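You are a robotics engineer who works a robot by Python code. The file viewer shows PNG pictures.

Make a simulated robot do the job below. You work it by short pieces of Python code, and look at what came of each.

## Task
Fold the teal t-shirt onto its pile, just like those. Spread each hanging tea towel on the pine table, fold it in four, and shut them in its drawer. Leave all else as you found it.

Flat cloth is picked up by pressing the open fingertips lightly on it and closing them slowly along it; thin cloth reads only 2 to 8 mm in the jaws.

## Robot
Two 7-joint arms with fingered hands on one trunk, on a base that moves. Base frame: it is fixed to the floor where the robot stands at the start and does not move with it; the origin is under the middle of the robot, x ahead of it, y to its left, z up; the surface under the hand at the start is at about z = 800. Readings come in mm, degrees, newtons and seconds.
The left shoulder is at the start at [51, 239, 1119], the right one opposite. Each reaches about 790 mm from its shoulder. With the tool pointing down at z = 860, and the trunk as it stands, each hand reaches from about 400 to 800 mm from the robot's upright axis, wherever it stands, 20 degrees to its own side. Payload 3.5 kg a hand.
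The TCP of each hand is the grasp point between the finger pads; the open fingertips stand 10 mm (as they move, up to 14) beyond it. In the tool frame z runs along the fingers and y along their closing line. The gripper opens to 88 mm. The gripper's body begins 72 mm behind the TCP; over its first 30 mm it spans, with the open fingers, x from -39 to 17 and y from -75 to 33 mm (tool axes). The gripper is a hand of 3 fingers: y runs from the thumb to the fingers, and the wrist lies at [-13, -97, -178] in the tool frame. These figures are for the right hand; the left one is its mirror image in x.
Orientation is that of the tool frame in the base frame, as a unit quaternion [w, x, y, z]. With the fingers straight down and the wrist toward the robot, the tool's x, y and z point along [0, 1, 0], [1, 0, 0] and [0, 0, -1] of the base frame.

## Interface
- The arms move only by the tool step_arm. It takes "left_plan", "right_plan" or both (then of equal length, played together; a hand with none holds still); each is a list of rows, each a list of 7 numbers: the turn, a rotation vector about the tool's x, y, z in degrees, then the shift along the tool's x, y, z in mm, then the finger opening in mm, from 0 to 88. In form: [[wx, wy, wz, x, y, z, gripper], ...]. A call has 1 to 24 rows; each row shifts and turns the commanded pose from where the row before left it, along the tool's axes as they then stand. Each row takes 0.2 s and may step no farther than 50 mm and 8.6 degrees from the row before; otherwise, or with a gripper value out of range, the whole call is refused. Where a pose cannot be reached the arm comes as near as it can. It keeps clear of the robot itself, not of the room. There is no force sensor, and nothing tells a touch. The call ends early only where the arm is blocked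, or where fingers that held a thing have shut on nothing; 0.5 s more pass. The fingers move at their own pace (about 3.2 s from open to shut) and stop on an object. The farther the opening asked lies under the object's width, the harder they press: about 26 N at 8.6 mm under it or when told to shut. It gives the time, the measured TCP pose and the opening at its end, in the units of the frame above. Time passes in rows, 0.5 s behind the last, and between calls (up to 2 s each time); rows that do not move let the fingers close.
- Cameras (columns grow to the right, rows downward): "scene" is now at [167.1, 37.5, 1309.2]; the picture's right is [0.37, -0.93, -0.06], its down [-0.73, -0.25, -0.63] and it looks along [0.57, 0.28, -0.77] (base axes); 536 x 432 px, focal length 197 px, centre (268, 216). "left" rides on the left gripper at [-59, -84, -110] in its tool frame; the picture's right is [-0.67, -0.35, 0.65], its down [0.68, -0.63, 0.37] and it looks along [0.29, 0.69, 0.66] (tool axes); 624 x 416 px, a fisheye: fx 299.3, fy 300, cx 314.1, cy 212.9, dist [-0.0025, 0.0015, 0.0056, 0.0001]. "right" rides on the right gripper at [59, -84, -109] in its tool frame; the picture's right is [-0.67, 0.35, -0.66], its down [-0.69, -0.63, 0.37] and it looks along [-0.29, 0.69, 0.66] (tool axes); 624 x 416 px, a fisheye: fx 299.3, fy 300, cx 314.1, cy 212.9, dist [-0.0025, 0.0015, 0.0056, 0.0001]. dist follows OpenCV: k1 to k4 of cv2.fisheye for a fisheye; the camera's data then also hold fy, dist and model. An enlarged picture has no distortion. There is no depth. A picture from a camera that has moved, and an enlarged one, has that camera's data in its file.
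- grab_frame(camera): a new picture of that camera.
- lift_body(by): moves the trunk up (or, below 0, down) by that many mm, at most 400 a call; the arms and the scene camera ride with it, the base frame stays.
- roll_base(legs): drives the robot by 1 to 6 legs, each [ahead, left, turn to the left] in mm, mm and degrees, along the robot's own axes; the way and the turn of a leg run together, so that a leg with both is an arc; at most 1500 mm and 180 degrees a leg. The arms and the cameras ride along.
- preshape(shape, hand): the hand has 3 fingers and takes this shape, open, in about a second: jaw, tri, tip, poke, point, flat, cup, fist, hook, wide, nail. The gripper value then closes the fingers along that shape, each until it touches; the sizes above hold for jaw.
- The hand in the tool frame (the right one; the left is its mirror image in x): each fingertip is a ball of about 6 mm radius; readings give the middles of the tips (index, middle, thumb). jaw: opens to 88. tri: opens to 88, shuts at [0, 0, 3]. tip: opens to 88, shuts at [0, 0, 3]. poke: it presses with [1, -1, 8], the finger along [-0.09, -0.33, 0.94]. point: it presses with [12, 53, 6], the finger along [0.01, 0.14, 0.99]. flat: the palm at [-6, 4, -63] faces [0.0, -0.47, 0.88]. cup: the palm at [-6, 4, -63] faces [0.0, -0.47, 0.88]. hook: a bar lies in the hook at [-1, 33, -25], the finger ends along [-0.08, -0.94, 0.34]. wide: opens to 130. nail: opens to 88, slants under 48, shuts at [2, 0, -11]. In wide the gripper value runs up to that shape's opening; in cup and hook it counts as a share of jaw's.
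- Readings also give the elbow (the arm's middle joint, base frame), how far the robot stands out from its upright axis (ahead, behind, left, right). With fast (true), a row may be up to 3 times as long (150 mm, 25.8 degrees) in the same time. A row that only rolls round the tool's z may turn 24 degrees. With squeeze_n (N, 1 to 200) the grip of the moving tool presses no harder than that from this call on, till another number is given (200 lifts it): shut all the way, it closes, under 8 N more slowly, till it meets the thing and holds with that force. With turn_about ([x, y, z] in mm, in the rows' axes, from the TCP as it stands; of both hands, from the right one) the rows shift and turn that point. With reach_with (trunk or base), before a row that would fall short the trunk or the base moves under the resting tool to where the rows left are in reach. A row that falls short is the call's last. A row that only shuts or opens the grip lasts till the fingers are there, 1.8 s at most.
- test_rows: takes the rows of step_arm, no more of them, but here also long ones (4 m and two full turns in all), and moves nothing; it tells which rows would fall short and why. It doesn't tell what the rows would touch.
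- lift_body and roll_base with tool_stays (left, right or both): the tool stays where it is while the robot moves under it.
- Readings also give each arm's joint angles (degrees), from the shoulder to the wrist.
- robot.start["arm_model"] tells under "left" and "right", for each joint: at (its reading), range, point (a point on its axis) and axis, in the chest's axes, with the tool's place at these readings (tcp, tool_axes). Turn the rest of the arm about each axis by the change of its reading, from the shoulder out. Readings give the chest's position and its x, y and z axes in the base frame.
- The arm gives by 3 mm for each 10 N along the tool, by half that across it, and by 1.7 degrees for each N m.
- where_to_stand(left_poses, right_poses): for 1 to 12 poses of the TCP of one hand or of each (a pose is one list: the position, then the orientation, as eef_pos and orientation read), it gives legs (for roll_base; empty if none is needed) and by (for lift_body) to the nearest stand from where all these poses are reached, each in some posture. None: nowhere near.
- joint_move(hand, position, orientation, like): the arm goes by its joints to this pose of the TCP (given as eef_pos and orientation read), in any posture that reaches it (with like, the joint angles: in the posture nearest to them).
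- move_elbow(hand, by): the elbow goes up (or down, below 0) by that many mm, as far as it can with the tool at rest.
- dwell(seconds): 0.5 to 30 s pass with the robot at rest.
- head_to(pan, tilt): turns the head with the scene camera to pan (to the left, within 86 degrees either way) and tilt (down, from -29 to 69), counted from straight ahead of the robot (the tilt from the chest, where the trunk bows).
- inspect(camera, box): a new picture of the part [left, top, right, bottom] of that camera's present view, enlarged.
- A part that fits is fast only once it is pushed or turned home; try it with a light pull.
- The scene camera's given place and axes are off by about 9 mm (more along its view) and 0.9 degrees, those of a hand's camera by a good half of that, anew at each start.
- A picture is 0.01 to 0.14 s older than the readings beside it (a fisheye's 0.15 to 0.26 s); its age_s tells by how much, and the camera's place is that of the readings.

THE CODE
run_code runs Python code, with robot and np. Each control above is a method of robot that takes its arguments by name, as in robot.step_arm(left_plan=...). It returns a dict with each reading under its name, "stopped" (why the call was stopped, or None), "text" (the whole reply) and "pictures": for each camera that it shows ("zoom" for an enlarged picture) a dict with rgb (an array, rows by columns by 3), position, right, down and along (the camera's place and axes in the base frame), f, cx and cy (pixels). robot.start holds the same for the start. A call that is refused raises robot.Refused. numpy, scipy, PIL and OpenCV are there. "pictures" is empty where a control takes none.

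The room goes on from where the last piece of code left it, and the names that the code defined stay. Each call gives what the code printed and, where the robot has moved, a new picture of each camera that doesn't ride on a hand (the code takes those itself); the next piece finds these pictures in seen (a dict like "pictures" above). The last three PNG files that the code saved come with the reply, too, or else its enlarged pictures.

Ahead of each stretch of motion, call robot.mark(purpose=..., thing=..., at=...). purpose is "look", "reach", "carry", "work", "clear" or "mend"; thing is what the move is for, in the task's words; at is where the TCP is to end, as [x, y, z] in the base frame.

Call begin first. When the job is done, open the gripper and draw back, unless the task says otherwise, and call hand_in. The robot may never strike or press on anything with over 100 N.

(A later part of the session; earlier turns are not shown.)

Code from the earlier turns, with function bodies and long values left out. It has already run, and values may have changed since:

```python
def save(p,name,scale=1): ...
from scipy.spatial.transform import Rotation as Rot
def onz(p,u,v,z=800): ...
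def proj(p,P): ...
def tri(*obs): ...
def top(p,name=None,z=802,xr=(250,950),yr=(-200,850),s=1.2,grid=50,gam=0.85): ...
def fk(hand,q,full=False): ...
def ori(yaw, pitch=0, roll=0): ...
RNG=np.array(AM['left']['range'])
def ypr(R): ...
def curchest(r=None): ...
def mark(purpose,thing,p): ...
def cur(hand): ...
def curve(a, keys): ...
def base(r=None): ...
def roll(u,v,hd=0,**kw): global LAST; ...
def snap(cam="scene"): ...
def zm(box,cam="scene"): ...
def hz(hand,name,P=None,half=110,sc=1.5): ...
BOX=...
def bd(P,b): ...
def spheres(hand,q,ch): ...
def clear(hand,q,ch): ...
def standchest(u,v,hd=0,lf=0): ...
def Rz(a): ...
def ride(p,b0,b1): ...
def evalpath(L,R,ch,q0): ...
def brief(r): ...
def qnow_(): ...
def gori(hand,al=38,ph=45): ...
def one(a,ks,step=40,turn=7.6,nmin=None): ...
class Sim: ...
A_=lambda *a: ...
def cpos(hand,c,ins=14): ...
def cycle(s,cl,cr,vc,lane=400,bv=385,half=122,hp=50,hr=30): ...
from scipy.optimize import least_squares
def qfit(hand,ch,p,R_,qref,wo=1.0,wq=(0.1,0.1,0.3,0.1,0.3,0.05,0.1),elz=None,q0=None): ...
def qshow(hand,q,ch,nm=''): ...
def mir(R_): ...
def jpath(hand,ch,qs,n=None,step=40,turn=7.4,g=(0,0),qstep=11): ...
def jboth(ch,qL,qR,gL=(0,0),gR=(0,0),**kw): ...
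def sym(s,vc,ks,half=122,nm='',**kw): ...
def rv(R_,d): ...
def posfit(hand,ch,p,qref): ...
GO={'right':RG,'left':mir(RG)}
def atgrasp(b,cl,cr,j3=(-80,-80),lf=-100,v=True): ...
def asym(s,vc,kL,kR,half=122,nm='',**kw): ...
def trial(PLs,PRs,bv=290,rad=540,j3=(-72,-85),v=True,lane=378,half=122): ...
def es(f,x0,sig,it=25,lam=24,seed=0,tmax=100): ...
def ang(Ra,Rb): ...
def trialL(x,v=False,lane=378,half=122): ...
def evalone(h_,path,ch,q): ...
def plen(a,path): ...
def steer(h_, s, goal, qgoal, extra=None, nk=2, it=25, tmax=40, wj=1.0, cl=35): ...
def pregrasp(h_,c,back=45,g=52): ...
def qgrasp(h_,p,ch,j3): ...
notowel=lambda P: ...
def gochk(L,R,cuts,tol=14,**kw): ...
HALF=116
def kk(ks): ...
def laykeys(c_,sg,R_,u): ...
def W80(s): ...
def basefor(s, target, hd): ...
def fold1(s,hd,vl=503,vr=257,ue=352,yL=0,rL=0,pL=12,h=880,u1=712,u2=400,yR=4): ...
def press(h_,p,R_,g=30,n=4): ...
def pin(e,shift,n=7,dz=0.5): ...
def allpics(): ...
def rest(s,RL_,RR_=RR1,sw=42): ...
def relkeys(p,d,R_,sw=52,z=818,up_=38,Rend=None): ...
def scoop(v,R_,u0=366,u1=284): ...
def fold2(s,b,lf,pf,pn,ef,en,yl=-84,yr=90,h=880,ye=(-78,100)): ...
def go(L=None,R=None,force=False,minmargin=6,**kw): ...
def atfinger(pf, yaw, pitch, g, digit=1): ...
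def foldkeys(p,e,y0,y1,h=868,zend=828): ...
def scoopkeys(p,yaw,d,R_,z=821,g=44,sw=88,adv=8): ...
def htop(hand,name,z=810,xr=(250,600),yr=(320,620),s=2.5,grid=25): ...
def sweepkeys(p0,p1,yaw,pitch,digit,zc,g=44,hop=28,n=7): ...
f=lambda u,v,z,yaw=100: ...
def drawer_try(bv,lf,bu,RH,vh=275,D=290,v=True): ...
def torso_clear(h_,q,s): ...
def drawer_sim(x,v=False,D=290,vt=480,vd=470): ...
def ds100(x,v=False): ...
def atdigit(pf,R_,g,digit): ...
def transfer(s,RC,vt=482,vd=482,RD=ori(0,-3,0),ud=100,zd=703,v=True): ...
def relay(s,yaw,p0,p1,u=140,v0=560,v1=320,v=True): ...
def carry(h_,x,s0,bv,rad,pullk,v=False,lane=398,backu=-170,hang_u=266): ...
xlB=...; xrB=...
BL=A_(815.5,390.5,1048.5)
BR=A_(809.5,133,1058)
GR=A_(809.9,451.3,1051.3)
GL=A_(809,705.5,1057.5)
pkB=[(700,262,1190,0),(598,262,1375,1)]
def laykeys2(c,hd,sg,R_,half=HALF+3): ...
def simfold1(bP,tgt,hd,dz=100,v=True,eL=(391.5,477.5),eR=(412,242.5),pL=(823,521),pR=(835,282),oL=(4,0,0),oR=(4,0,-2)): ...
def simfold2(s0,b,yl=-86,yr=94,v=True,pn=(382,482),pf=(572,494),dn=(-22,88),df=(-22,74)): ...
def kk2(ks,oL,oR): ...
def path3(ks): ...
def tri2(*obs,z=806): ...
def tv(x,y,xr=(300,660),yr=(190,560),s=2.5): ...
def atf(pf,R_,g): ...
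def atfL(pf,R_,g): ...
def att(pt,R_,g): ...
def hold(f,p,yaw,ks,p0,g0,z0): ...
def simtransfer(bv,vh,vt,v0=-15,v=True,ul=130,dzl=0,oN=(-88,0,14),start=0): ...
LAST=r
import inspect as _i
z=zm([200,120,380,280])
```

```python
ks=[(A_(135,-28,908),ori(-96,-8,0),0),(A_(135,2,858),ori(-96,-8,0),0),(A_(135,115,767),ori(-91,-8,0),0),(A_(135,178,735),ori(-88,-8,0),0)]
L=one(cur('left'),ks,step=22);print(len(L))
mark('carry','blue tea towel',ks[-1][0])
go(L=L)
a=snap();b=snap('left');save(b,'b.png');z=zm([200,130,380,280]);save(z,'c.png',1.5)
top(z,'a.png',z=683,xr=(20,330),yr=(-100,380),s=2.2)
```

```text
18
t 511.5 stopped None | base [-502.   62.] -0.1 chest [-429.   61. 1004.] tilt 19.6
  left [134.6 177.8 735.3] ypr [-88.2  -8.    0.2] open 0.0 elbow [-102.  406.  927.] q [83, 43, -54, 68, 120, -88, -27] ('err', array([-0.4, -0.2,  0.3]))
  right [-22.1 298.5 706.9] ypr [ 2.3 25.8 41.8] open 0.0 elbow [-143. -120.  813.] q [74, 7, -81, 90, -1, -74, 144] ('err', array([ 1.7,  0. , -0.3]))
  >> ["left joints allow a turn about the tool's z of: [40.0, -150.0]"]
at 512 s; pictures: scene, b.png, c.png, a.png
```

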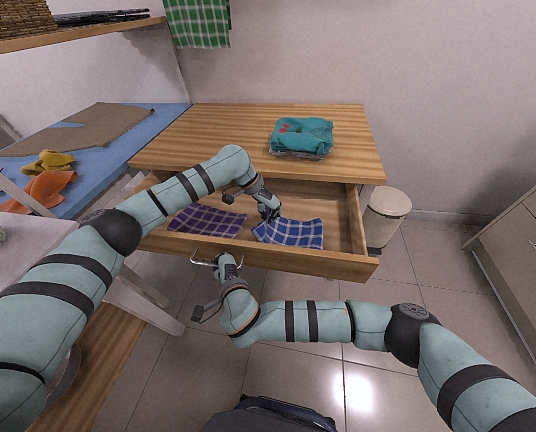

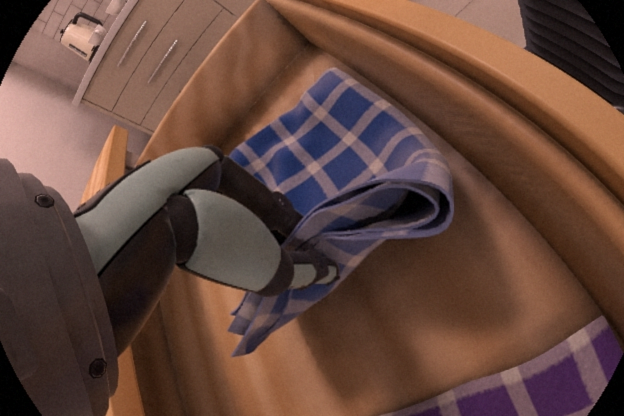

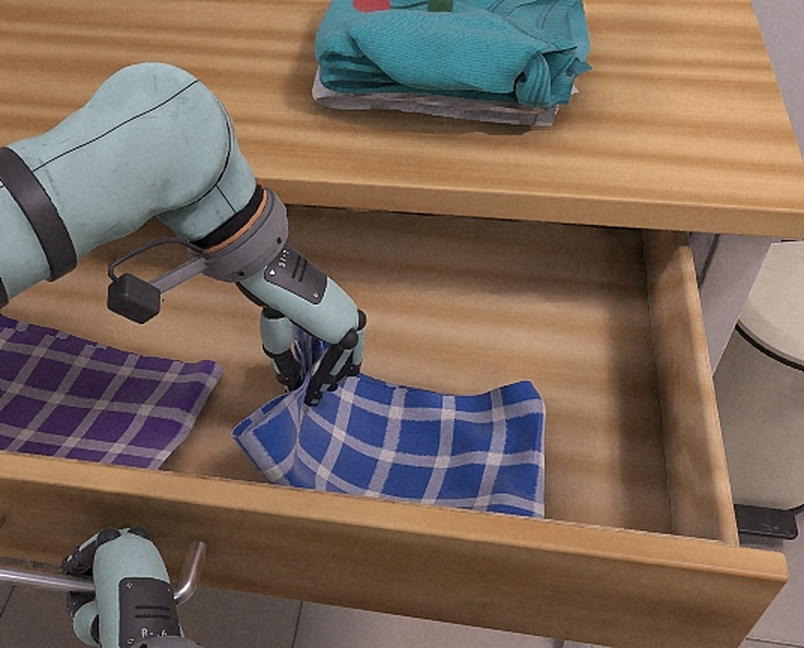

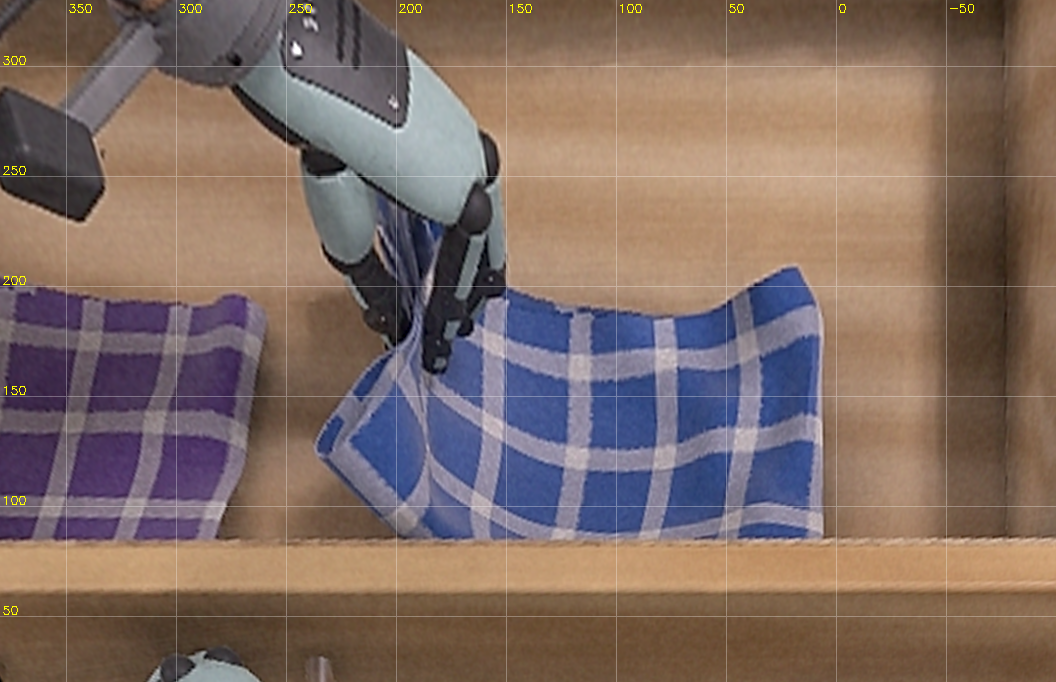

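```python
Rc2=ori(-86,-6,0)
a0=cur('left')
L=curve(a0,[(3,A_(138,197,702),Rc2,0)])
L+=[(A_(138,198,702),Rc2,16)]
L+=curve(L[-1],[(5,A_(138,230,702),Rc2,26),(4,A_(134,224,770),Rc2,30)])
mark('carry','blue tea towel',L[2][0])
go(L=L[:3],quiet=True)
mark('clear','blue tea towel',L[-1][0])
go(L=L[3:])
b=snap('left');save(b,'b.png');z=zm([200,130,380,280]);save(z,'c.png',1.5)
top(z,'a.png',z=683,xr=(20,330),yr=(-100,380),s=2.2)
```

```text
t 515.7 stopped None | base [-502.   62.] -0.1 chest [-429.   61. 1004.] tilt 19.6
  left [133.9 223.5 770.8] ypr [-85.9  -6.3   0.1] open 30.7 elbow [-115.  441.  945.] q [83, 51, -52, 72, 126, -90, -26] ('err', array([-0.1, -0.5,  0.8]))
  right [-22.1 298.5 706.9] ypr [ 2.3 25.8 41.8] open 0.0 elbow [-143. -121.  813.] q [74, 7, -81, 90, -1, -74, 145] ('err', array([ 1.7,  0. , -0.3]))
  >> ["left joints allow a turn about the tool's z of: [50.0, -150.0]"]
at 516 s; pictures: scene, b.png, c.png, a.png
```

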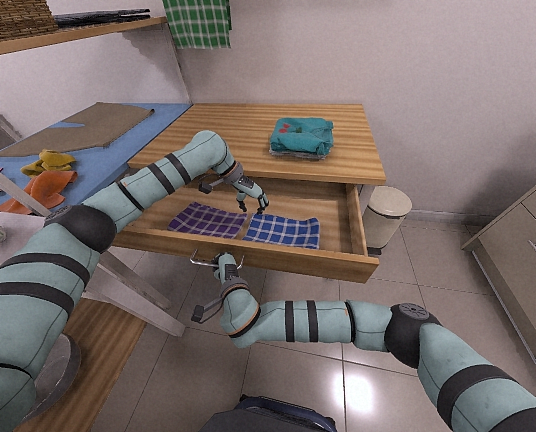

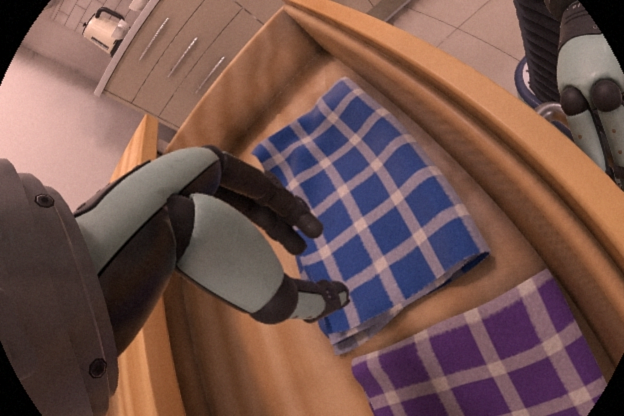

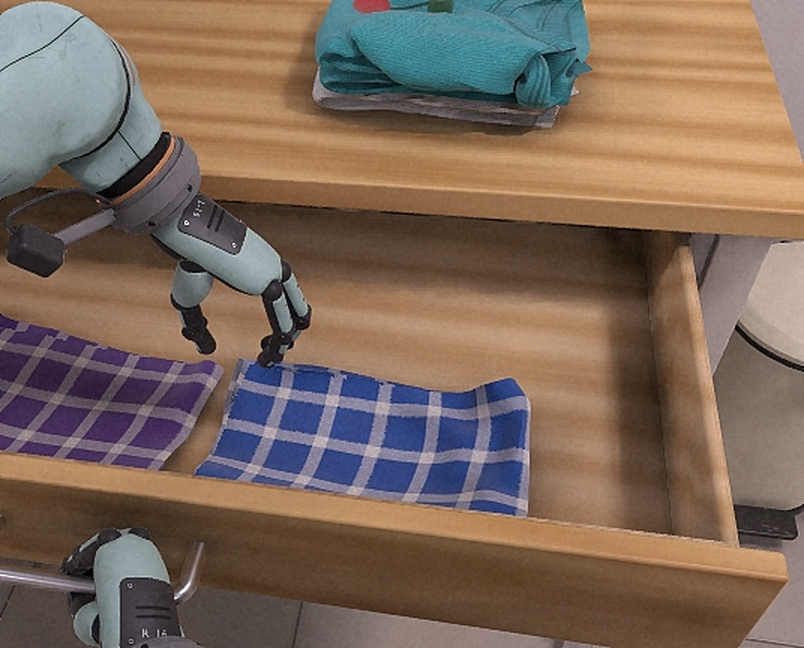

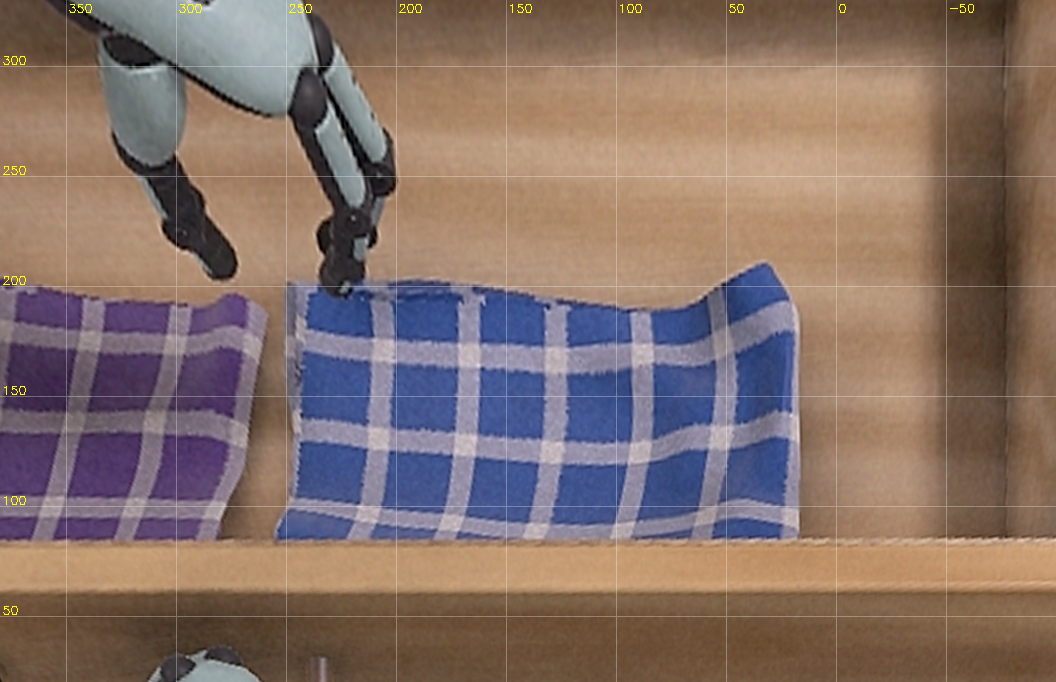

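```python
zl=hz('left','a.png',P=A_(150,40,690),half=60,sc=1.2)
z2=zm([280,200,335,250]);save(z2,'b.png',1.5)
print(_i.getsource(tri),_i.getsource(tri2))
```

```text
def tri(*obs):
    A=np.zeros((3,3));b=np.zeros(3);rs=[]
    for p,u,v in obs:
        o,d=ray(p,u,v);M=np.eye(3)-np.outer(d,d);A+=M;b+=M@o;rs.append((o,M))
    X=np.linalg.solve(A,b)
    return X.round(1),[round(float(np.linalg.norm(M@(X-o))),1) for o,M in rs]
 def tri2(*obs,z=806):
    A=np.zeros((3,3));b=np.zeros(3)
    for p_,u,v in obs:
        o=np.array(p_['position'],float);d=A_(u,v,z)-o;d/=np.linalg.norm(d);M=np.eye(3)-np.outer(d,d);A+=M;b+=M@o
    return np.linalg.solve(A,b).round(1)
at 516 s; pictures: a.png, b.png
```

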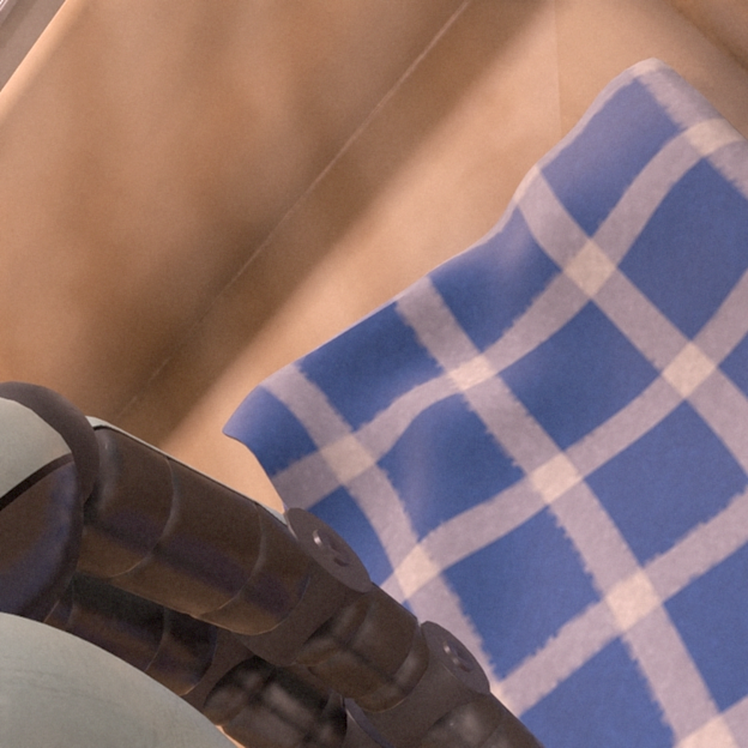

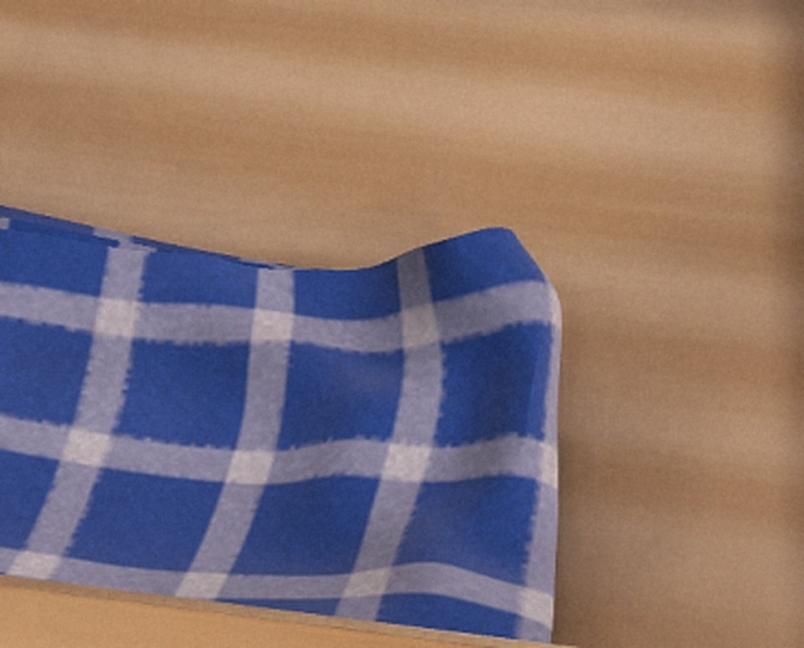

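```python
import linecache
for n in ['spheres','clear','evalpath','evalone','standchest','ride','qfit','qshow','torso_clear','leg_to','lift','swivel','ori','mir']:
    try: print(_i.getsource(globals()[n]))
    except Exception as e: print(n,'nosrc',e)
print({h:ypr(GO[h]).round() for h in GO}); print(xlB.reshape(-1,3).round(),xrB.reshape(-1,3).round(),pkB,HALF,RNG.tolist())
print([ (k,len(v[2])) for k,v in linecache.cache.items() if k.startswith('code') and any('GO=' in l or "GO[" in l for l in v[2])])
```

```text
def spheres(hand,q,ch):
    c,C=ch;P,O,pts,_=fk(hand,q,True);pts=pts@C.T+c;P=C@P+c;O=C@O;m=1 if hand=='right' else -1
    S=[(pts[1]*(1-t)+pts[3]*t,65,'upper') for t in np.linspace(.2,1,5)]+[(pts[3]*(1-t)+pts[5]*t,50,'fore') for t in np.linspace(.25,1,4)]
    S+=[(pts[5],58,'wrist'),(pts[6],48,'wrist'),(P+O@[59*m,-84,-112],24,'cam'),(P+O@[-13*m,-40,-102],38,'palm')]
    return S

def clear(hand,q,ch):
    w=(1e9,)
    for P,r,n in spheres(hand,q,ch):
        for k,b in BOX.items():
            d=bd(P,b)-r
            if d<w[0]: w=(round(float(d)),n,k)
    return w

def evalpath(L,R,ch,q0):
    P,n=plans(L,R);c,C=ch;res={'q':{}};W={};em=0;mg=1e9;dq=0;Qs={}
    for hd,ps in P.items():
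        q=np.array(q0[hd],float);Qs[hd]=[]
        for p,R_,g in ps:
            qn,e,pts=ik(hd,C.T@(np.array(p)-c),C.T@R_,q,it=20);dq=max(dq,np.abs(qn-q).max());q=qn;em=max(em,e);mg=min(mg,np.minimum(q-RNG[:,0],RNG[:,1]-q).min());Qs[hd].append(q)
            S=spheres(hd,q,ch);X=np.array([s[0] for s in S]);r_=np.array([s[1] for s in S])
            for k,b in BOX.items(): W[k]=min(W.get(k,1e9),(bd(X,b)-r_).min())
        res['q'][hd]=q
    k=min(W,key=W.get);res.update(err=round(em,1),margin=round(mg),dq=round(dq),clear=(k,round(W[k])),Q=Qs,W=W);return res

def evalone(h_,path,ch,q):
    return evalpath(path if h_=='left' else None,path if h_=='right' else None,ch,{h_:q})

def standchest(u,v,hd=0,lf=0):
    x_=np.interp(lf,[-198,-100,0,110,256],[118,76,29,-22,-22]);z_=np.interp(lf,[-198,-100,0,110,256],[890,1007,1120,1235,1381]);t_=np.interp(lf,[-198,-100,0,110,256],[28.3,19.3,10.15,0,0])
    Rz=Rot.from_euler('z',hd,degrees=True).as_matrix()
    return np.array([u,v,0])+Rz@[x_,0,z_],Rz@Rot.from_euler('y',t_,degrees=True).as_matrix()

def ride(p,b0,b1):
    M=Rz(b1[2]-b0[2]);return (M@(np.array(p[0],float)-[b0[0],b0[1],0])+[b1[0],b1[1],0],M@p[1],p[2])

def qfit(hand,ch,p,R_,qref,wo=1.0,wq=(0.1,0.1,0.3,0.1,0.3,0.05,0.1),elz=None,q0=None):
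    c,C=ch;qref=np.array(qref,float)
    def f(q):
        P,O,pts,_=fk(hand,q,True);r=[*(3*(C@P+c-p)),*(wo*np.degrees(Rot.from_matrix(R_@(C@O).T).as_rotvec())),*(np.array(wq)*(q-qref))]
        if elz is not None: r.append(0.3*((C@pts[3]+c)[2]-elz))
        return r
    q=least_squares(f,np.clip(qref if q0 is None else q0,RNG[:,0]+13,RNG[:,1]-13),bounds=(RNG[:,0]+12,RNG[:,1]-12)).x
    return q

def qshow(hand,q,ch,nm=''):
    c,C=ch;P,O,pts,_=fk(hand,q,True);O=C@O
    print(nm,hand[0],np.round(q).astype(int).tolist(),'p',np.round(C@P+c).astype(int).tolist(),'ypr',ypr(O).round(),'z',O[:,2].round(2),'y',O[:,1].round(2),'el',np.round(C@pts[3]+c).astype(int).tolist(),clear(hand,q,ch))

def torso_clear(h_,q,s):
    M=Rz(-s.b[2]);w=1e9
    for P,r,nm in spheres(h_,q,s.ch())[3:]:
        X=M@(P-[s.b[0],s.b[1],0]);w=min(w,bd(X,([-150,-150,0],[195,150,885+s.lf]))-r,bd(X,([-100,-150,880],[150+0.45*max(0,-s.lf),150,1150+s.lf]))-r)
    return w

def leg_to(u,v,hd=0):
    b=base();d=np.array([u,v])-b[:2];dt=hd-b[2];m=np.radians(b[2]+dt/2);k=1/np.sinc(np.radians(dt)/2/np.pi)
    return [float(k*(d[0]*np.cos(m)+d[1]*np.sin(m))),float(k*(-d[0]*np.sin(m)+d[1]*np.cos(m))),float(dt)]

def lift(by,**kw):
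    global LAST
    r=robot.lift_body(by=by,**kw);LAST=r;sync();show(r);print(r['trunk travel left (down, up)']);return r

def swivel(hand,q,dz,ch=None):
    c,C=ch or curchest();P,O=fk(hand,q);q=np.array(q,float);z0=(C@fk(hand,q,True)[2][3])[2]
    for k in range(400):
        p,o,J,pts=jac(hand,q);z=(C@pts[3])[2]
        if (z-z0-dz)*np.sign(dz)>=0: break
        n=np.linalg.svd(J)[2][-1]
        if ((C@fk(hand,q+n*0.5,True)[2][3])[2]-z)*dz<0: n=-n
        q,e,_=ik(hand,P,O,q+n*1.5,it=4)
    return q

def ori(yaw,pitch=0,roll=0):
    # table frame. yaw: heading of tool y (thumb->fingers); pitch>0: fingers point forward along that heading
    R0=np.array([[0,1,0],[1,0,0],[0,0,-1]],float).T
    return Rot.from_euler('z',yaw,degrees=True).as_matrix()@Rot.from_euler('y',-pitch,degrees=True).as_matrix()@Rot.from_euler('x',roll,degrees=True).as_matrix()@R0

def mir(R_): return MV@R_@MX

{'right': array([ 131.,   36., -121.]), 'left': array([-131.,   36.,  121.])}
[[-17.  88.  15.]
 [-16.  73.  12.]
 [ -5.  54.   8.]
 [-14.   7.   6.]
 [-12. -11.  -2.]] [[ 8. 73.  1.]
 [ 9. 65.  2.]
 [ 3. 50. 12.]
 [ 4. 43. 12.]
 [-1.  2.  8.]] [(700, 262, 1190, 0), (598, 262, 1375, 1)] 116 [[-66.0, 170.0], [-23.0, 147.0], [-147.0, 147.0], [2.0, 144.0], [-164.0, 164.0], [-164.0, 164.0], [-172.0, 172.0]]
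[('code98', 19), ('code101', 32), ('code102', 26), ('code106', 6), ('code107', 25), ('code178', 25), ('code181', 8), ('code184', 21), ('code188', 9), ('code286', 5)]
at 516 s; pictures: none, as the robot has not moved
```

```python
s=Sim();L,_=s.keys([(A_(120,270,850),ori(-60,0,0),36),(A_(110,390,945),ori(-20,22,0),50)],None,'out');print(W80(s))
bs=base();BOX.pop('front');s.body((bs[0]+292,bs[1],bs[2]),nm='push')
BOX['front']=([5,-108,665],[30,692,772])
mark('clear','blue tea towel',L[-1][0]);go(L,None);BOX.pop('front')
zS=zm([150,170,380,280]);save(zS,'c.png',1.5)
mark('work','drawer',[268,298,707])
roll(bs[0]+291,bs[1],bs[2]);print(LAST['right_fingertips'])
zR=hz('right','a.png',A_(300,330,750),130,1.2)
p=snap();u_,v_=proj(p,A_(290,300,750));zS=zm([u_-130,v_-50,u_+170,v_+50]);save(zS,'b.png',2)
```

```text
out[10]: err 0.0 margin 33 dq 8 clear (85, 'white') aa 151 | l [64, 101, -37, 111, 95, -39, 32] el [-291, 582, 1065] | r [74, 7, -81, 90, -1, -74, 145] el [-137, -120, 816]
{}
push: err 0.0 margin 27 dq 0 clear (45, 'palm', 'table') aa 999 | l [64, 101, -37, 111, 95, -39, 32] el [1, 582, 1065] | r [73, 6, -82, 89, -2, -74, 145] el [153, -120, 813]
t 518.1 stopped None | base [-502.   62.] -0.1 chest [-430.   62. 1004.] tilt 19.6
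  left [108.9 388.8 946.6] ypr [-20.4  22.2  -0. ] open 48.0 elbow [-297.  581. 1064.] q [66, 102, -39, 111, 95, -40, 32] ('err', array([-1.1, -1.2,  1.6]))
  right [-22.2 298.6 706.9] ypr [ 2.4 25.8 41.9] open 0.0 elbow [-142. -121.  813.] q [74, 7, -81, 90, -1, -74, 145] ('err', array([ 1.6,  0.2, -0.3]))
  >> ["left joints allow a turn about the tool's z of: [100.0, -90.0]"]
t 528.5 stopped None | base [-209.   59.] 0.3 chest [-139.   63. 1004.] tilt 19.5
  left [399.9 390.4 946.9] ypr [-20.2  22.2  -0.1] open 48.0 elbow [  -4.  581. 1064.] q [67, 101, -39, 111, 96, -40, 32] ('err', array([0., 0., 0.]))
  right [263.2 300.5 704. ] ypr [ 2.7 26.2 41.9] open 0.0 elbow [ 148. -120.  810.] q [73, 7, -82, 90, -2, -74, 145] ('err', array([0., 0., 0.]))
[[5.5, -2.8, 2.4], [-7.9, -5.6, -1.3], [-1.2, -6.3, 1.4]]
at 528 s; pictures: scene, c.png, a.png, b.png
```

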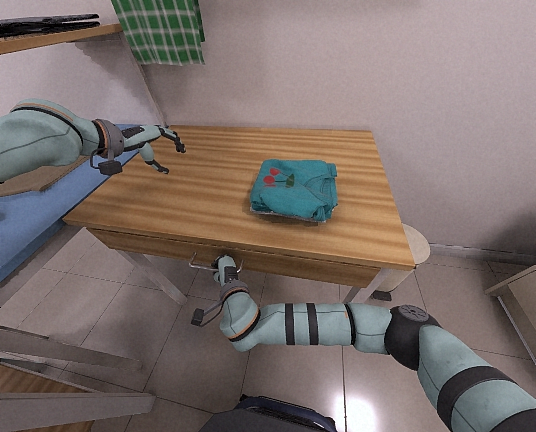

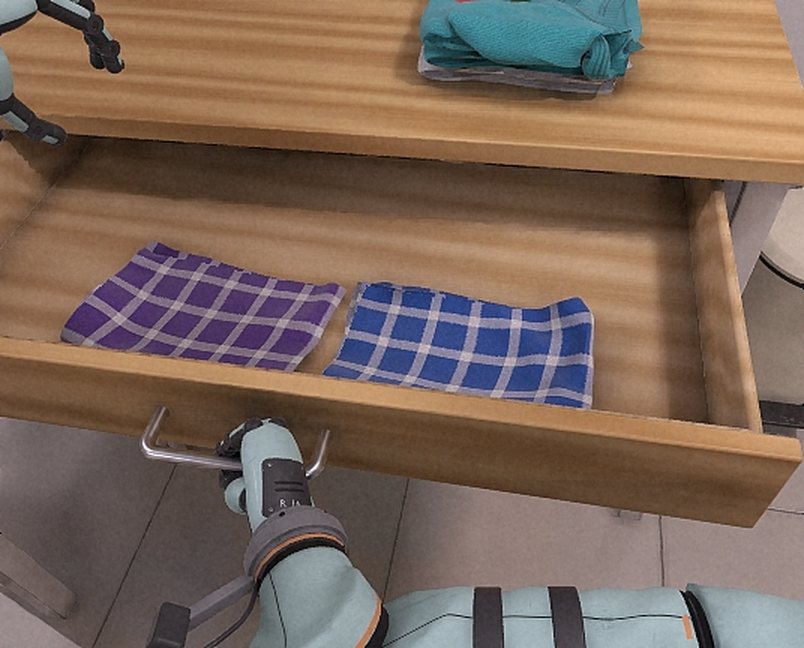

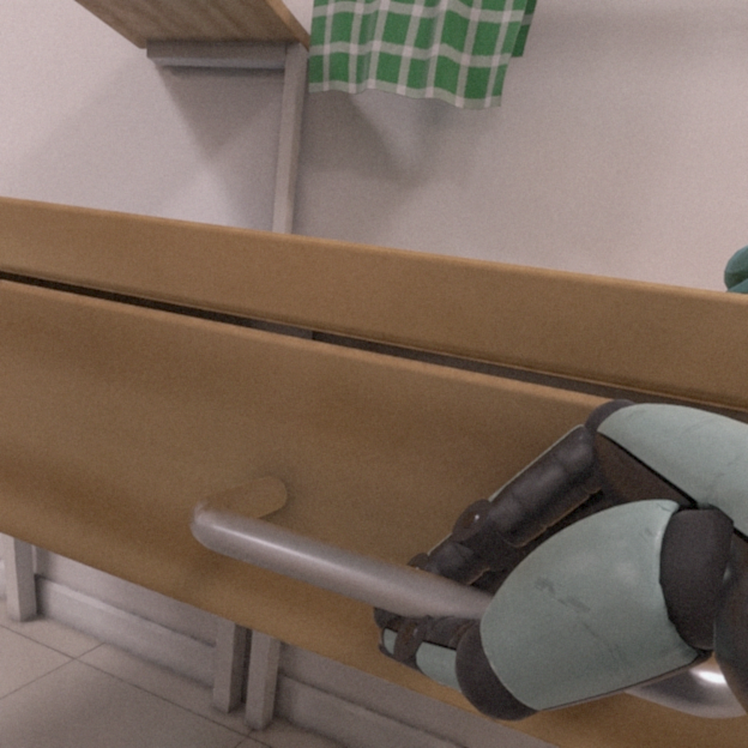

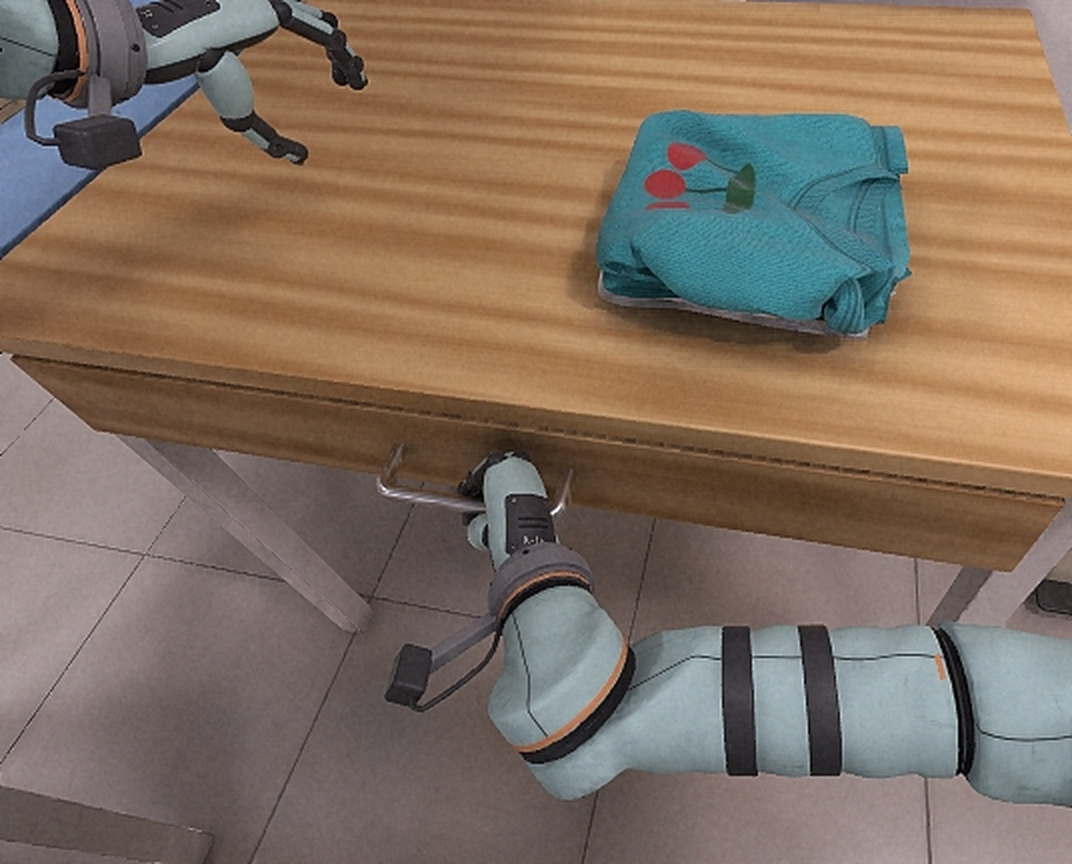

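```python
print(tri((zS,383/2,487/2),(zR,207/1.2,525/1.2)),tri((zS,399/2,448/2),(zR,272/1.2,494/1.2)))
print(onz(zS,14/2,356/2,771),onz(zS,1063/2,503/2,771))
print(LAST['text'])
```

```text
(array([254.5, 364.4, 714.8]), [0.1, 0.1]) (array([287.5, 365.3, 717.3]), [0.4, 0.4])
[290.28277968 691.73893402 771.        ] [ 289.70480522 -104.8975277   771.        ]
t: 528.5
left_eef_pos: [362.1, 425.7, 946.9]
left_orientation: [0.153, 0.778, 0.598, 0.117]
left_opening: 48.0
left_shape: jaw
left_fingertips: [[-5.2, 31.0, 2.5], [10.7, 30.5, 2.1], [0.2, -30.8, 2.4]]
left_joint angles: [66.7, 101.3, -38.8, 111.0, 95.5, -39.8, 31.5]
left_elbow: [-58.0, 578.0, 1064.0]
right_eef_pos: [234.3, 323.5, 704.0]
right_orientation: [-0.124, 0.536, 0.74, 0.388]
right_opening: 0.0
right_shape: jaw
right_fingertips: [[5.5, -2.8, 2.4], [-7.9, -5.6, -1.3], [-1.2, -6.3, 1.4]]
right_joint angles: [72.9, 6.6, -81.8, 89.9, -2.3, -74.3, 145.1]
right_elbow: [158.0, -106.0, 810.0]
trunk travel left (down, up): [-96.0, 358.0]
robot x, y, heading: [-213.4, 39.0, 5.6]
stands out: [660.0, 260.0, 590.0, 300.0]
chest position: [-143.7, 49.5, 1004.2]
chest axes: [[0.9384, 0.0881, -0.3341], [-0.0944, 0.9955, -0.0025], [0.3324, 0.0339, 0.9425]]
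head pan, tilt: [11.9, 28.0]
at 528 s; pictures: none, as the robot has not moved
```

```python
print({h:(GO[h][:,2].round(2),GO[h][:,1].round(2)) for h in GO})
atgrasp((38,263,0),BL,BR)
for b in [(38,340,0),(30,340,8),(20,335,15),(10,335,22)]:
    for j3 in ((-80,-80),(-50,-80)):
        print(b,j3);s=atgrasp(b,GL,GR,j3)
```

```text
{'right': (array([0.84, 0.34, 0.42]), array([-0.54,  0.61,  0.59])), 'left': (array([ 0.84, -0.34,  0.42]), array([-0.54, -0.61,  0.59]))}
 l [97, 48, -81, 56, -92, -73, 166] p [815, 376, 1063] ypr [-131.   36.  121.] z [ 0.84 -0.34  0.42] y [-0.54 -0.61  0.59] el [454, 610, 991] (81, 'wrist', 'table')
 r [97, 50, -80, 59, -92, -71, 164] p [809, 147, 1072] ypr [ 131.   36. -121.] z [0.84 0.34 0.42] y [-0.54  0.61  0.59] el [451, -95, 997] (55, 'fore', 'pile')
(38, 340, 0) (-80, -80)
 l [90, 73, -81, 62, -85, -78, 171] p [791, 692, 1074] ypr [-116.   38.  121.] z [ 0.91 -0.09  0.41] y [-0.35 -0.71  0.61] el [379, 795, 1013] (56, 'upper', 'shelf')
 r [106, 8, -80, 21, -92, -66, 158] p [810, 465, 1065] ypr [ 131.   36. -121.] z [0.84 0.34 0.42] y [-0.54  0.61  0.59] el [460, 202, 978] (33, 'upper', 'hump')
(38, 340, 0) (-50, -80)
 l [81, 71, -64, 62, -99, -71, 171] p [791, 685, 1074] ypr [-116.   38.  121.] z [ 0.91 -0.1   0.4 ] y [-0.35 -0.71  0.61] el [376, 797, 987] (73, 'wrist', 'bluetop')
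 r [106, 8, -80, 21, -92, -66, 158] p [810, 465, 1065] ypr [ 131.   36. -121.] z [0.84 0.34 0.42] y [-0.54  0.61  0.59] el [460, 202, 978] (33, 'upper', 'hump')
(30, 340, 8) (-80, -80)
 l [98, 59, -88, 52, -84, -76, 171] p [785, 696, 1076] ypr [-113.   38.  120.] z [ 0.92 -0.05  0.39] y [-0.31 -0.73  0.62] el [366, 782, 1012] (57, 'upper', 'shelf')
 r [102, 31, -80, 49, -84, -62, 141] p [810, 465, 1065] ypr [ 131.   36. -121.] z [0.84 0.34 0.42] y [-0.54  0.61  0.59] el [499, 147, 984] (39, 'upper', 'hump')
(30, 340, 8) (-50, -80)
 l [90, 57, -69, 53, -101, -68, 171] p [785, 686, 1076] ypr [-114.   38.  120.] z [ 0.92 -0.07  0.39] y [-0.31 -0.72  0.62] el [363, 785, 984] (78, 'wrist', 'bluetop')
 r [102, 31, -80, 49, -84, -62, 141] p [810, 465, 1065] ypr [ 131.   36. -121.] z [0.84 0.34 0.42] y [-0.54  0.61  0.59] el [499, 147, 984] (39, 'upper', 'hump')
(20, 335, 15) (-80, -80)
 l [104, 45, -96, 44, -78, -75, 171] p [774, 685, 1076] ypr [-109.   39.  118.] z [ 0.93 -0.01  0.36] y [-0.26 -0.73  0.63] el [349, 756, 1015] (54, 'upper', 'shelf')
 r [99, 43, -80, 59, -79, -63, 136] p [810, 465, 1065] ypr [ 131.   36. -121.] z [0.84 0.34 0.42] y [-0.54  0.61  0.59] el [515, 132, 990] (43, 'upper', 'hump')
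(20, 335, 15) (-50, -80)
 l [98, 45, -78, 44, -96, -67, 171] p [773, 691, 1078] ypr [-109.   39.  118.] z [ 0.93 -0.01  0.36] y [-0.25 -0.74  0.63] el [343, 763, 994] (75, 'upper', 'shelf')
 r [99, 43, -80, 59, -79, -63, 136] p [810, 465, 1065] ypr [ 131.   36. -121.] z [0.84 0.34 0.42] y [-0.54  0.61  0.59] el [515, 132, 990] (43, 'upper', 'hump')
(10, 335, 22) (-80, -80)
 l [103, 31, -79, 33, -97, -64, 171] p [760, 683, 1078] ypr [-104.   40.  116.] z [0.94 0.05 0.33] y [-0.19 -0.74  0.64] el [322, 734, 993] (78, 'palm', 'shelf')
 r [95, 56, -80, 68, -75, -64, 133] p [810, 465, 1065] ypr [ 131.   36. -121.] z [0.84 0.34 0.42] y [-0.54  0.61  0.59] el [525, 125, 997] (48, 'upper', 'hump')
(10, 335, 22) (-50, -80)
 l [102, 31, -77, 33, -99, -64, 171] p [760, 683, 1077] ypr [-104.   40.  116.] z [0.94 0.05 0.33] y [-0.19 -0.74  0.64] el [322, 733, 991] (78, 'palm', 'shelf')
 r [95, 56, -80, 68, -75, -64, 133] p [810, 465, 1065] ypr [ 131.   36. -121.] z [0.84 0.34 0.42] y [-0.54  0.61  0.59] el [525, 125, 997] (48, 'upper', 'hump')
at 528 s; pictures: none, as the robot has not moved
```

```python
def leftgrasp(b,lf=-100,ins=14,q0=None,wyu=60):
    ch=standchest(*b,lf);c,C=ch;p=cpos('left',GL)+[4,0,0]
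    def f(q):
        P,O,pts,_=fk('left',q,True);O=C@O;y=O[:,1];z=O[:,2]
        S=spheres('left',q,ch);X=np.array([s_[0] for s_ in S]);r_=np.array([s_[1] for s_ in S])
        cl=[max(0,n_-(bd(X,BOX[k])-r_).min()) for k,n_ in (('shelf',50),('blue',40),('table',40),('post',35),('post2',40),('bluetop',35))]
        return [*(3*(C@P+c-p)),wyu*max(0,y[0]+0.6),60*max(0,0.35-y[2]),60*max(0,y[1]+0.3),60*max(0,0.2-z[2]),60*max(0,z[1]+0.05),*cl,0.5*max(0,22-q[3]),*(0.01*(q-[97,48,-81,56,-92,-73,160]))]
    hi=RNG[:,1]-12.;hi[6]=165
    q=least_squares(f,np.array([95,55,-70,55,-92,-73,160.]) if q0 is None else q0,bounds=(RNG[:,0]+12,hi)).x
    return q,ch
for b in [(38,345,0),(34,345,4),(30,345,8),(20,345,15)]:
    for lf in (-130,-100,-60):
        q,ch=leftgrasp(b,lf);qshow('left',q,ch,str((b,lf)))
```

```text
((38, 345, 0), -130) l [90, 62, -68, 46, -90, -88, 165] p [813, 691, 1072] ypr [-118.   29.  140.] z [0.75 0.02 0.66] y [-0.41 -0.77  0.49] el [428, 760, 945] (47, 'wrist', 'bluetop')
((38, 345, 0), -100) l [86, 59, -71, 42, -90, -88, 165] p [813, 691, 1072] ypr [-114.   29.  135.] z [0.78 0.02 0.62] y [-0.36 -0.8   0.48] el [419, 752, 971] (52, 'wrist', 'bluetop')
((38, 345, 0), -60) l [83, 55, -78, 36, -90, -86, 165] p [813, 691, 1072] ypr [-108.   26.  127.] z [0.84 0.01 0.54] y [-0.27 -0.86  0.44] el [407, 740, 1010] (61, 'upper', 'shelf')
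((34, 345, 4), -130) l [95, 56, -71, 43, -90, -84, 165] p [813, 691, 1072] ypr [-116.   32.  137.] z [0.78 0.04 0.62] y [-0.38 -0.76  0.53] el [418, 755, 948] (53, 'wrist', 'bluetop')
((34, 345, 4), -100) l [91, 53, -75, 39, -90, -84, 165] p [813, 691, 1072] ypr [-112.   31.  132.] z [0.82 0.04 0.57] y [-0.32 -0.8   0.51] el [409, 746, 975] (59, 'wrist', 'bluetop')
((34, 345, 4), -60) l [88, 49, -84, 32, -90, -82, 165] p [812, 691, 1072] ypr [-104.   26.  123.] z [0.87 0.02 0.48] y [-0.22 -0.87  0.43] el [396, 733, 1017] (55, 'upper', 'shelf')
((30, 345, 8), -130) l [98, 49, -74, 39, -90, -79, 165] p [813, 691, 1072] ypr [-114.   35.  134.] z [0.82 0.07 0.56] y [-0.33 -0.75  0.58] el [407, 748, 951] (61, 'wrist', 'bluetop')
((30, 345, 8), -100) l [95, 46, -78, 35, -90, -78, 165] p [812, 691, 1072] ypr [-108.   33.  128.] z [0.86 0.07 0.51] y [-0.27 -0.79  0.55] el [397, 739, 980] (68, 'wrist', 'bluetop')
((30, 345, 8), -60) l [93, 43, -90, 28, -91, -75, 165] p [812, 691, 1072] ypr [-100.   25.  117.] z [0.91 0.04 0.42] y [-0.15 -0.89  0.42] el [384, 725, 1024] (50, 'upper', 'shelf')
((20, 345, 15), -130) l [97, 33, -52, 40, -90, -59, 165] p [812, 691, 1072] ypr [-131.   68.  144.] z [0.93 0.17 0.31] y [-0.25 -0.29  0.92] el [381, 723, 924] (58, 'upper', 'table')
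((20, 345, 15), -100) l [93, 29, -52, 36, -90, -58, 165] p [812, 691, 1072] ypr [-122.   71.  136.] z [0.95 0.2  0.24] y [-0.18 -0.28  0.94] el [370, 710, 952] (82, 'wrist', 'table')
((20, 345, 15), -60) l [89, 24, -54, 28, -89, -55, 165] p [812, 691, 1072] ypr [-101.   74.  116.] z [0.96 0.24 0.12] y [-0.05 -0.27  0.96] el [357, 685, 992] (92, 'palm', 'shelf')
at 528 s; pictures: none, as the robot has not moved
```

```python
bG=A_(38,343,0);chG=standchest(*bG,-100)
qLg,_=leftgrasp(bG,-100);qshow('left',qLg,chG)
GOg={'left':chG[1]@fk('left',qLg)[1]}
for dy in (0,8,16):
    R_=Rz(dy)@GO['right'];q=qgrasp('right',(cpos('right',GR)+[5,0,0],R_),chG,-85);qshow('right',q,chG,str(dy))
GOg['right']=Rz(10)@GO['right'];qRg=qgrasp('right',(cpos('right',GR)+[5,0,0],GOg['right']),chG,-88);qshow('right',qRg,chG)
s0=Sim(v=False);s0.b=bG.copy();s0.q={'left':qLg,'right':qRg};s0.p={'left':(cpos('left',GL)+[4,0,0],GOg['left'],0),'right':(cpos('right',GR)+[5,0,0],GOg['right'],0)}
def carryG(h_,x,s0,pullk,v=False,lane=430,bv=315,bu=-294):
    sg=1 if h_=='left' else -1;O=[(mir(ori(*a)) if h_=='left' else ori(*a)) for a in np.reshape(x,(-1,3))]
    s=Sim(s0);pen=0
    need=lambda kk:{'shelf':50,'post2':40,'blue':35,'pile':25,'hump':25,'white':35,'flour':45}.get(kk,30)
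    def k(ks,nm):
        nonlocal pen
        P=one(s.p[h_],[(A_(u,c_+sg*HALF,z),O[i],0) for u,c_,z,i in ks],step=55,turn=11);e=evalone(h_,P,s.ch(),s.q[h_]);s.q.update(e['q']);s.p[h_]=P[-1]
        Q=np.array(e['Q'][h_]);M=np.minimum(Q-RNG[:,0],RNG[:,1]-Q)[1:].min(0)
        pen+=10*e['err']+2*np.maximum(0,A_(15,15,15,12,20,24,12)-M).sum()+sum(max(0,need(kk)-x_) for kk,x_ in e['W'].items())+max(0,35-np.abs(Q[:,5]).min())
        pen+=max(0,max(35-(HALF+sg*(R_@[-59*sg,-84,-112])[1]) for p,R_,g in P))
        if v: qshow(h_,s.q[h_],s.ch(),nm);print('    ',M.round(),{k:round(x) for k,x in e['W'].items() if x<70},'j6',np.abs(Q[:,5]).min().round())
    def mv(b):
        nonlocal pen
        b0=s.b.copy();s.b=np.array(b,float);s.p[h_]=ride(s.p[h_],b0,s.b)
        w=min(clear(h_,s.q[h_],standchest(*(b0*(1-t)+s.b*t),s.lf)) for t in (.15,.4,.7,1));pen+=max(0,need(w[2])-w[0])
        if v: print('   roll',w)
    k(pullk,'pull')
    mv((bu,bv,0));k([(238,lane-8,1165,3),(335,lane,990,4),(bu+705,lane,850,5)],'down');mv((20,bv,0));k([(760,lane,821,5),(802,lane,820,5)],'lay')
    Os=[s0.p[h_][1]]+O;rot=sum(ang(a,b) for a,b in zip(Os,Os[1:]));Re=ori(0,1,8)
    return pen+0.15*rot+0.6*ang(O[5],mir(Re) if h_=='left' else Re)
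pkG=[(750,528,1112,0),(680,462,1200,1),(598,440,1320,2)]
x0=np.r_[-40,100,40,xlB];print(ypr(mir(GOg['left'])),ypr(GOg['right']))
print(carryG('left',x0,s0,pkG,True))
print(carryG('right',np.r_[20,95,-20,xrB],s0,pkG,True))
```

```text
l [86, 59, -71, 42, -90, -88, 165] p [813, 691, 1072] ypr [-114.   29.  135.] z [0.78 0.03 0.62] y [-0.35 -0.8   0.48] el [419, 750, 971] (53, 'wrist', 'bluetop')
0 r [108, 4, -86, 11, -88, -69, 165] p [814, 465, 1065] ypr [ 131.   36. -121.] z [0.84 0.34 0.42] y [-0.53  0.61  0.59] el [452, 225, 977] (38, 'upper', 'hump')
8 r [107, 12, -85, 25, -90, -68, 164] p [805, 463, 1066] ypr [ 136.   37. -119.] z [0.82 0.42 0.39] y [-0.57  0.56  0.6 ] el [467, 186, 985] (36, 'upper', 'hump')
16 r [108, 16, -87, 31, -90, -69, 170] p [795, 459, 1067] ypr [ 140.   38. -117.] z [0.78 0.51 0.36] y [-0.61  0.5   0.61] el [472, 167, 992] (42, 'upper', 'hump')
 r [107, 13, -86, 26, -90, -68, 166] p [803, 462, 1066] ypr [ 137.   37. -119.] z [0.81 0.44 0.39] y [-0.58  0.55  0.6 ] el [468, 183, 986] (37, 'upper', 'hump')
[ 113.89804829   28.84091033 -135.07787191] [ 141.39400836   35.87572737 -121.02488138]
pull l [116, 78, -38, 120, 55, -98, 96] p [598, 556, 1320] ypr [ 16.  73. -12.] z [ 0.96  0.07 -0.29] y [0.28 0.08 0.96] el [359, 788, 1124] (-55, 'upper', 'shelf')
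     [54. 66. 80. 20. 84. 66. 11.] {'table': 65, 'shelf': -55, 'blue': 66, 'bluetop': 63} j6 64.0
   roll (-55, 'upper', 'shelf')
down l [94, 54, -57, 72, 95, -100, 79] p [411, 546, 850] ypr [ 12. -11.   2.] z [-0.2  -0.01 -0.98] y [ 0.96  0.2  -0.19] el [109, 691, 1001] (43, 'upper', 'post2')
     [66. 51. 90.  6. 67. 59. 64.] {'shelf': -42, 'post2': -65, 'flour': -48} j6 88.0
   roll (66, 'upper', 'post2')
lay l [101, 34, -56, 28, 86, -85, 52] p [802, 546, 820] ypr [ 12. -11.   2.] z [-0.19 -0.01 -0.98] y [ 0.96  0.2  -0.19] el [457, 585, 1000] (86, 'palm', 'wall')
     [ 69.  57.  91.  26.  78.  79. 120.] {} j6 85.0
553.381362704664
pull r [112, 10, -4, 104, 32, -116, 58] p [598, 324, 1320] ypr [ 9. 65.  2.] z [ 0.89  0.17 -0.43] y [0.42 0.06 0.9 ] el [466, 190, 1042] (80, 'upper', 'hump')
     [58. 33. 75. 32. 81. 48. 17.] {'table': 38, 'pile': -33, 'hump': -47} j6 63.0
   roll (85, 'upper', 'hump')
down r [80, 3, -8, 73, 39, -110, 69] p [411, 314, 850] ypr [-1.  2.  8.] z [ 0.04  0.13 -0.99] y [ 1.   -0.01  0.04] el [103, 146, 868] (64, 'palm', 'pile')
     [ 70.  16. 128.  18. 125.  28. 103.] {'pile': 64} j6 99.0
   roll (-65, 'upper', 'pile')
lay r [95, 6, -13, 36, 36, -79, 55] p [802, 314, 820] ypr [-1.  2.  8.] z [ 0.04  0.13 -0.99] y [ 1.   -0.01  0.04] el [442, 156, 943] (-8, 'upper', 'hump')
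     [ 75.  29. 134.  34. 128.  85. 117.] {'table': 20, 'pile': -51, 'hump': -65} j6 79.0
479.6167505942341
at 528 s; pictures: none, as the robot has not moved
```

```python
def rightgrasp(b,lf=-100):
    ch=standchest(*b,lf);c,C=ch;p=cpos('right',GR)+[5,0,0]
    def f(q):
        P,O,pts,_=fk('right',q,True);O=C@O;y=O[:,1];z=O[:,2]
        S=spheres('right',q,ch);X=np.array([s_[0] for s_ in S]);r_=np.array([s_[1] for s_ in S])
        cl=[max(0,n_-(bd(X,BOX[k])-r_).min()) for k,n_ in (('hump',40),('pile',40),('table',40))]
        return [*(3*(C@P+c-p)),*(0.25*np.degrees(Rot.from_matrix(GO['right']@O.T).as_rotvec())),100*max(0,y[0]+0.52),*cl,1.0*max(0,36-q[3]),*(0.01*(q-[97,48,-81,56,-92,-73,160]))]
    hi=RNG[:,1]-14.;hi[6]=161
    return least_squares(f,np.array([104,20,-80,35,-90,-66,155.]),bounds=(RNG[:,0]+14,hi)).x,ch
for b in [(38,343,0),(38,343,2),(36,343,4)]:
    q,ch=rightgrasp(b);qshow('right',q,ch,str(b));q,ch=leftgrasp(b);qshow('left',q,ch,str(b))
```

```text
(38, 343, 0) r [110, 18, -89, 35, -90, -56, 153] p [815, 465, 1065] ypr [ 127.   31. -111.] z [0.86 0.41 0.31] y [-0.51  0.69  0.52] el [473, 162, 1006] (56, 'upper', 'hump')
(38, 343, 0) l [86, 59, -71, 42, -90, -88, 165] p [813, 691, 1072] ypr [-114.   29.  135.] z [0.78 0.03 0.62] y [-0.35 -0.8   0.48] el [419, 750, 971] (53, 'wrist', 'bluetop')
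(38, 343, 2) r [106, 19, -83, 36, -87, -61, 149] p [815, 465, 1065] ypr [ 129.   35. -118.] z [0.85 0.35 0.38] y [-0.52  0.63  0.58] el [480, 169, 989] (40, 'upper', 'hump')
(38, 343, 2) l [89, 56, -73, 41, -90, -86, 165] p [813, 691, 1072] ypr [-113.   30.  134.] z [0.8  0.03 0.6 ] y [-0.34 -0.8   0.49] el [415, 749, 973] (55, 'wrist', 'bluetop')
(36, 343, 4) r [105, 21, -85, 38, -82, -65, 148] p [815, 465, 1065] ypr [ 131.   36. -121.] z [0.84 0.34 0.42] y [-0.54  0.61  0.59] el [487, 170, 988] (40, 'upper', 'hump')
(36, 343, 4) l [91, 53, -75, 39, -90, -84, 165] p [813, 691, 1072] ypr [-112.   30.  132.] z [0.82 0.04 0.58] y [-0.32 -0.8   0.51] el [410, 746, 975] (59, 'wrist', 'bluetop')
at 528 s; pictures: none, as the robot has not moved
```

```python
bG=A_(38,343,1);chG=standchest(*bG,-100)
qLg,_=leftgrasp(bG);qRg,_=rightgrasp(bG);GOg={'left':chG[1]@fk('left',qLg)[1],'right':chG[1]@fk('right',qRg)[1]}
s0=Sim(v=False);s0.b=bG.copy();s0.q={'left':qLg,'right':qRg};s0.p={'left':(cpos('left',GL)+[4,0,0],GOg['left'],0),'right':(cpos('right',GR)+[5,0,0],GOg['right'],0)}
pkG=[(752,530,1112,0),(690,470,1200,1),(610,452,1310,2)]
kwG=dict(lane=425,bv=295,bu=-306)
x0=np.r_[-10,100,20,xlB]
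xlG=es(lambda x:carryG('left',x,s0,pkG,**kwG),x0,[12]*18,it=40,tmax=100);print(carryG('left',xlG,s0,pkG,True,**kwG));print(xlG.reshape(-1,3).round())
```

```text
es 39 80.8
pull l [107, 34, 0, 109, 45, -133, 69] p [610, 568, 1310] ypr [ 22.  60. -10.] z [ 0.85  0.15 -0.5 ] y [0.47 0.19 0.86] el [467, 630, 1049] (90, 'upper', 'shelf')
     [63. 57. 85. 25. 87. 31. 21.] {'table': 49, 'blue': 54, 'bluetop': 66} j6 87.0
   roll (97, 'upper', 'shelf')
down l [96, -8, 70, 80, -1, -112, 0] p [399, 541, 850] ypr [-2. -3. -6.] z [-0.06 -0.1  -0.99] y [ 1.   -0.04 -0.06] el [100, 415, 926] (97, 'upper', 'white')
     [ 24.  15.  62.  32. 128.   9. 133.] {} j6 112.0
   roll (60, 'upper', 'table')
lay l [96, 7, 64, 47, -4, -91, 4] p [802, 541, 820] ypr [-2. -3. -6.] z [-0.06 -0.1  -0.99] y [ 1.   -0.04 -0.06] el [450, 486, 945] (79, 'upper', 'table')
     [ 74.  30.  83.  45. 160.  73. 168.] {'table': 53} j6 91.0
80.76817564364833
[[-35. 121.  -2.]
 [-47. 122.   9.]
 [-22.  60.  10.]
 [ 15.  20.  10.]
 [  8.  -4.  11.]
 [  2.  -3.   6.]]
at 528 s; pictures: none, as the robot has not moved
```

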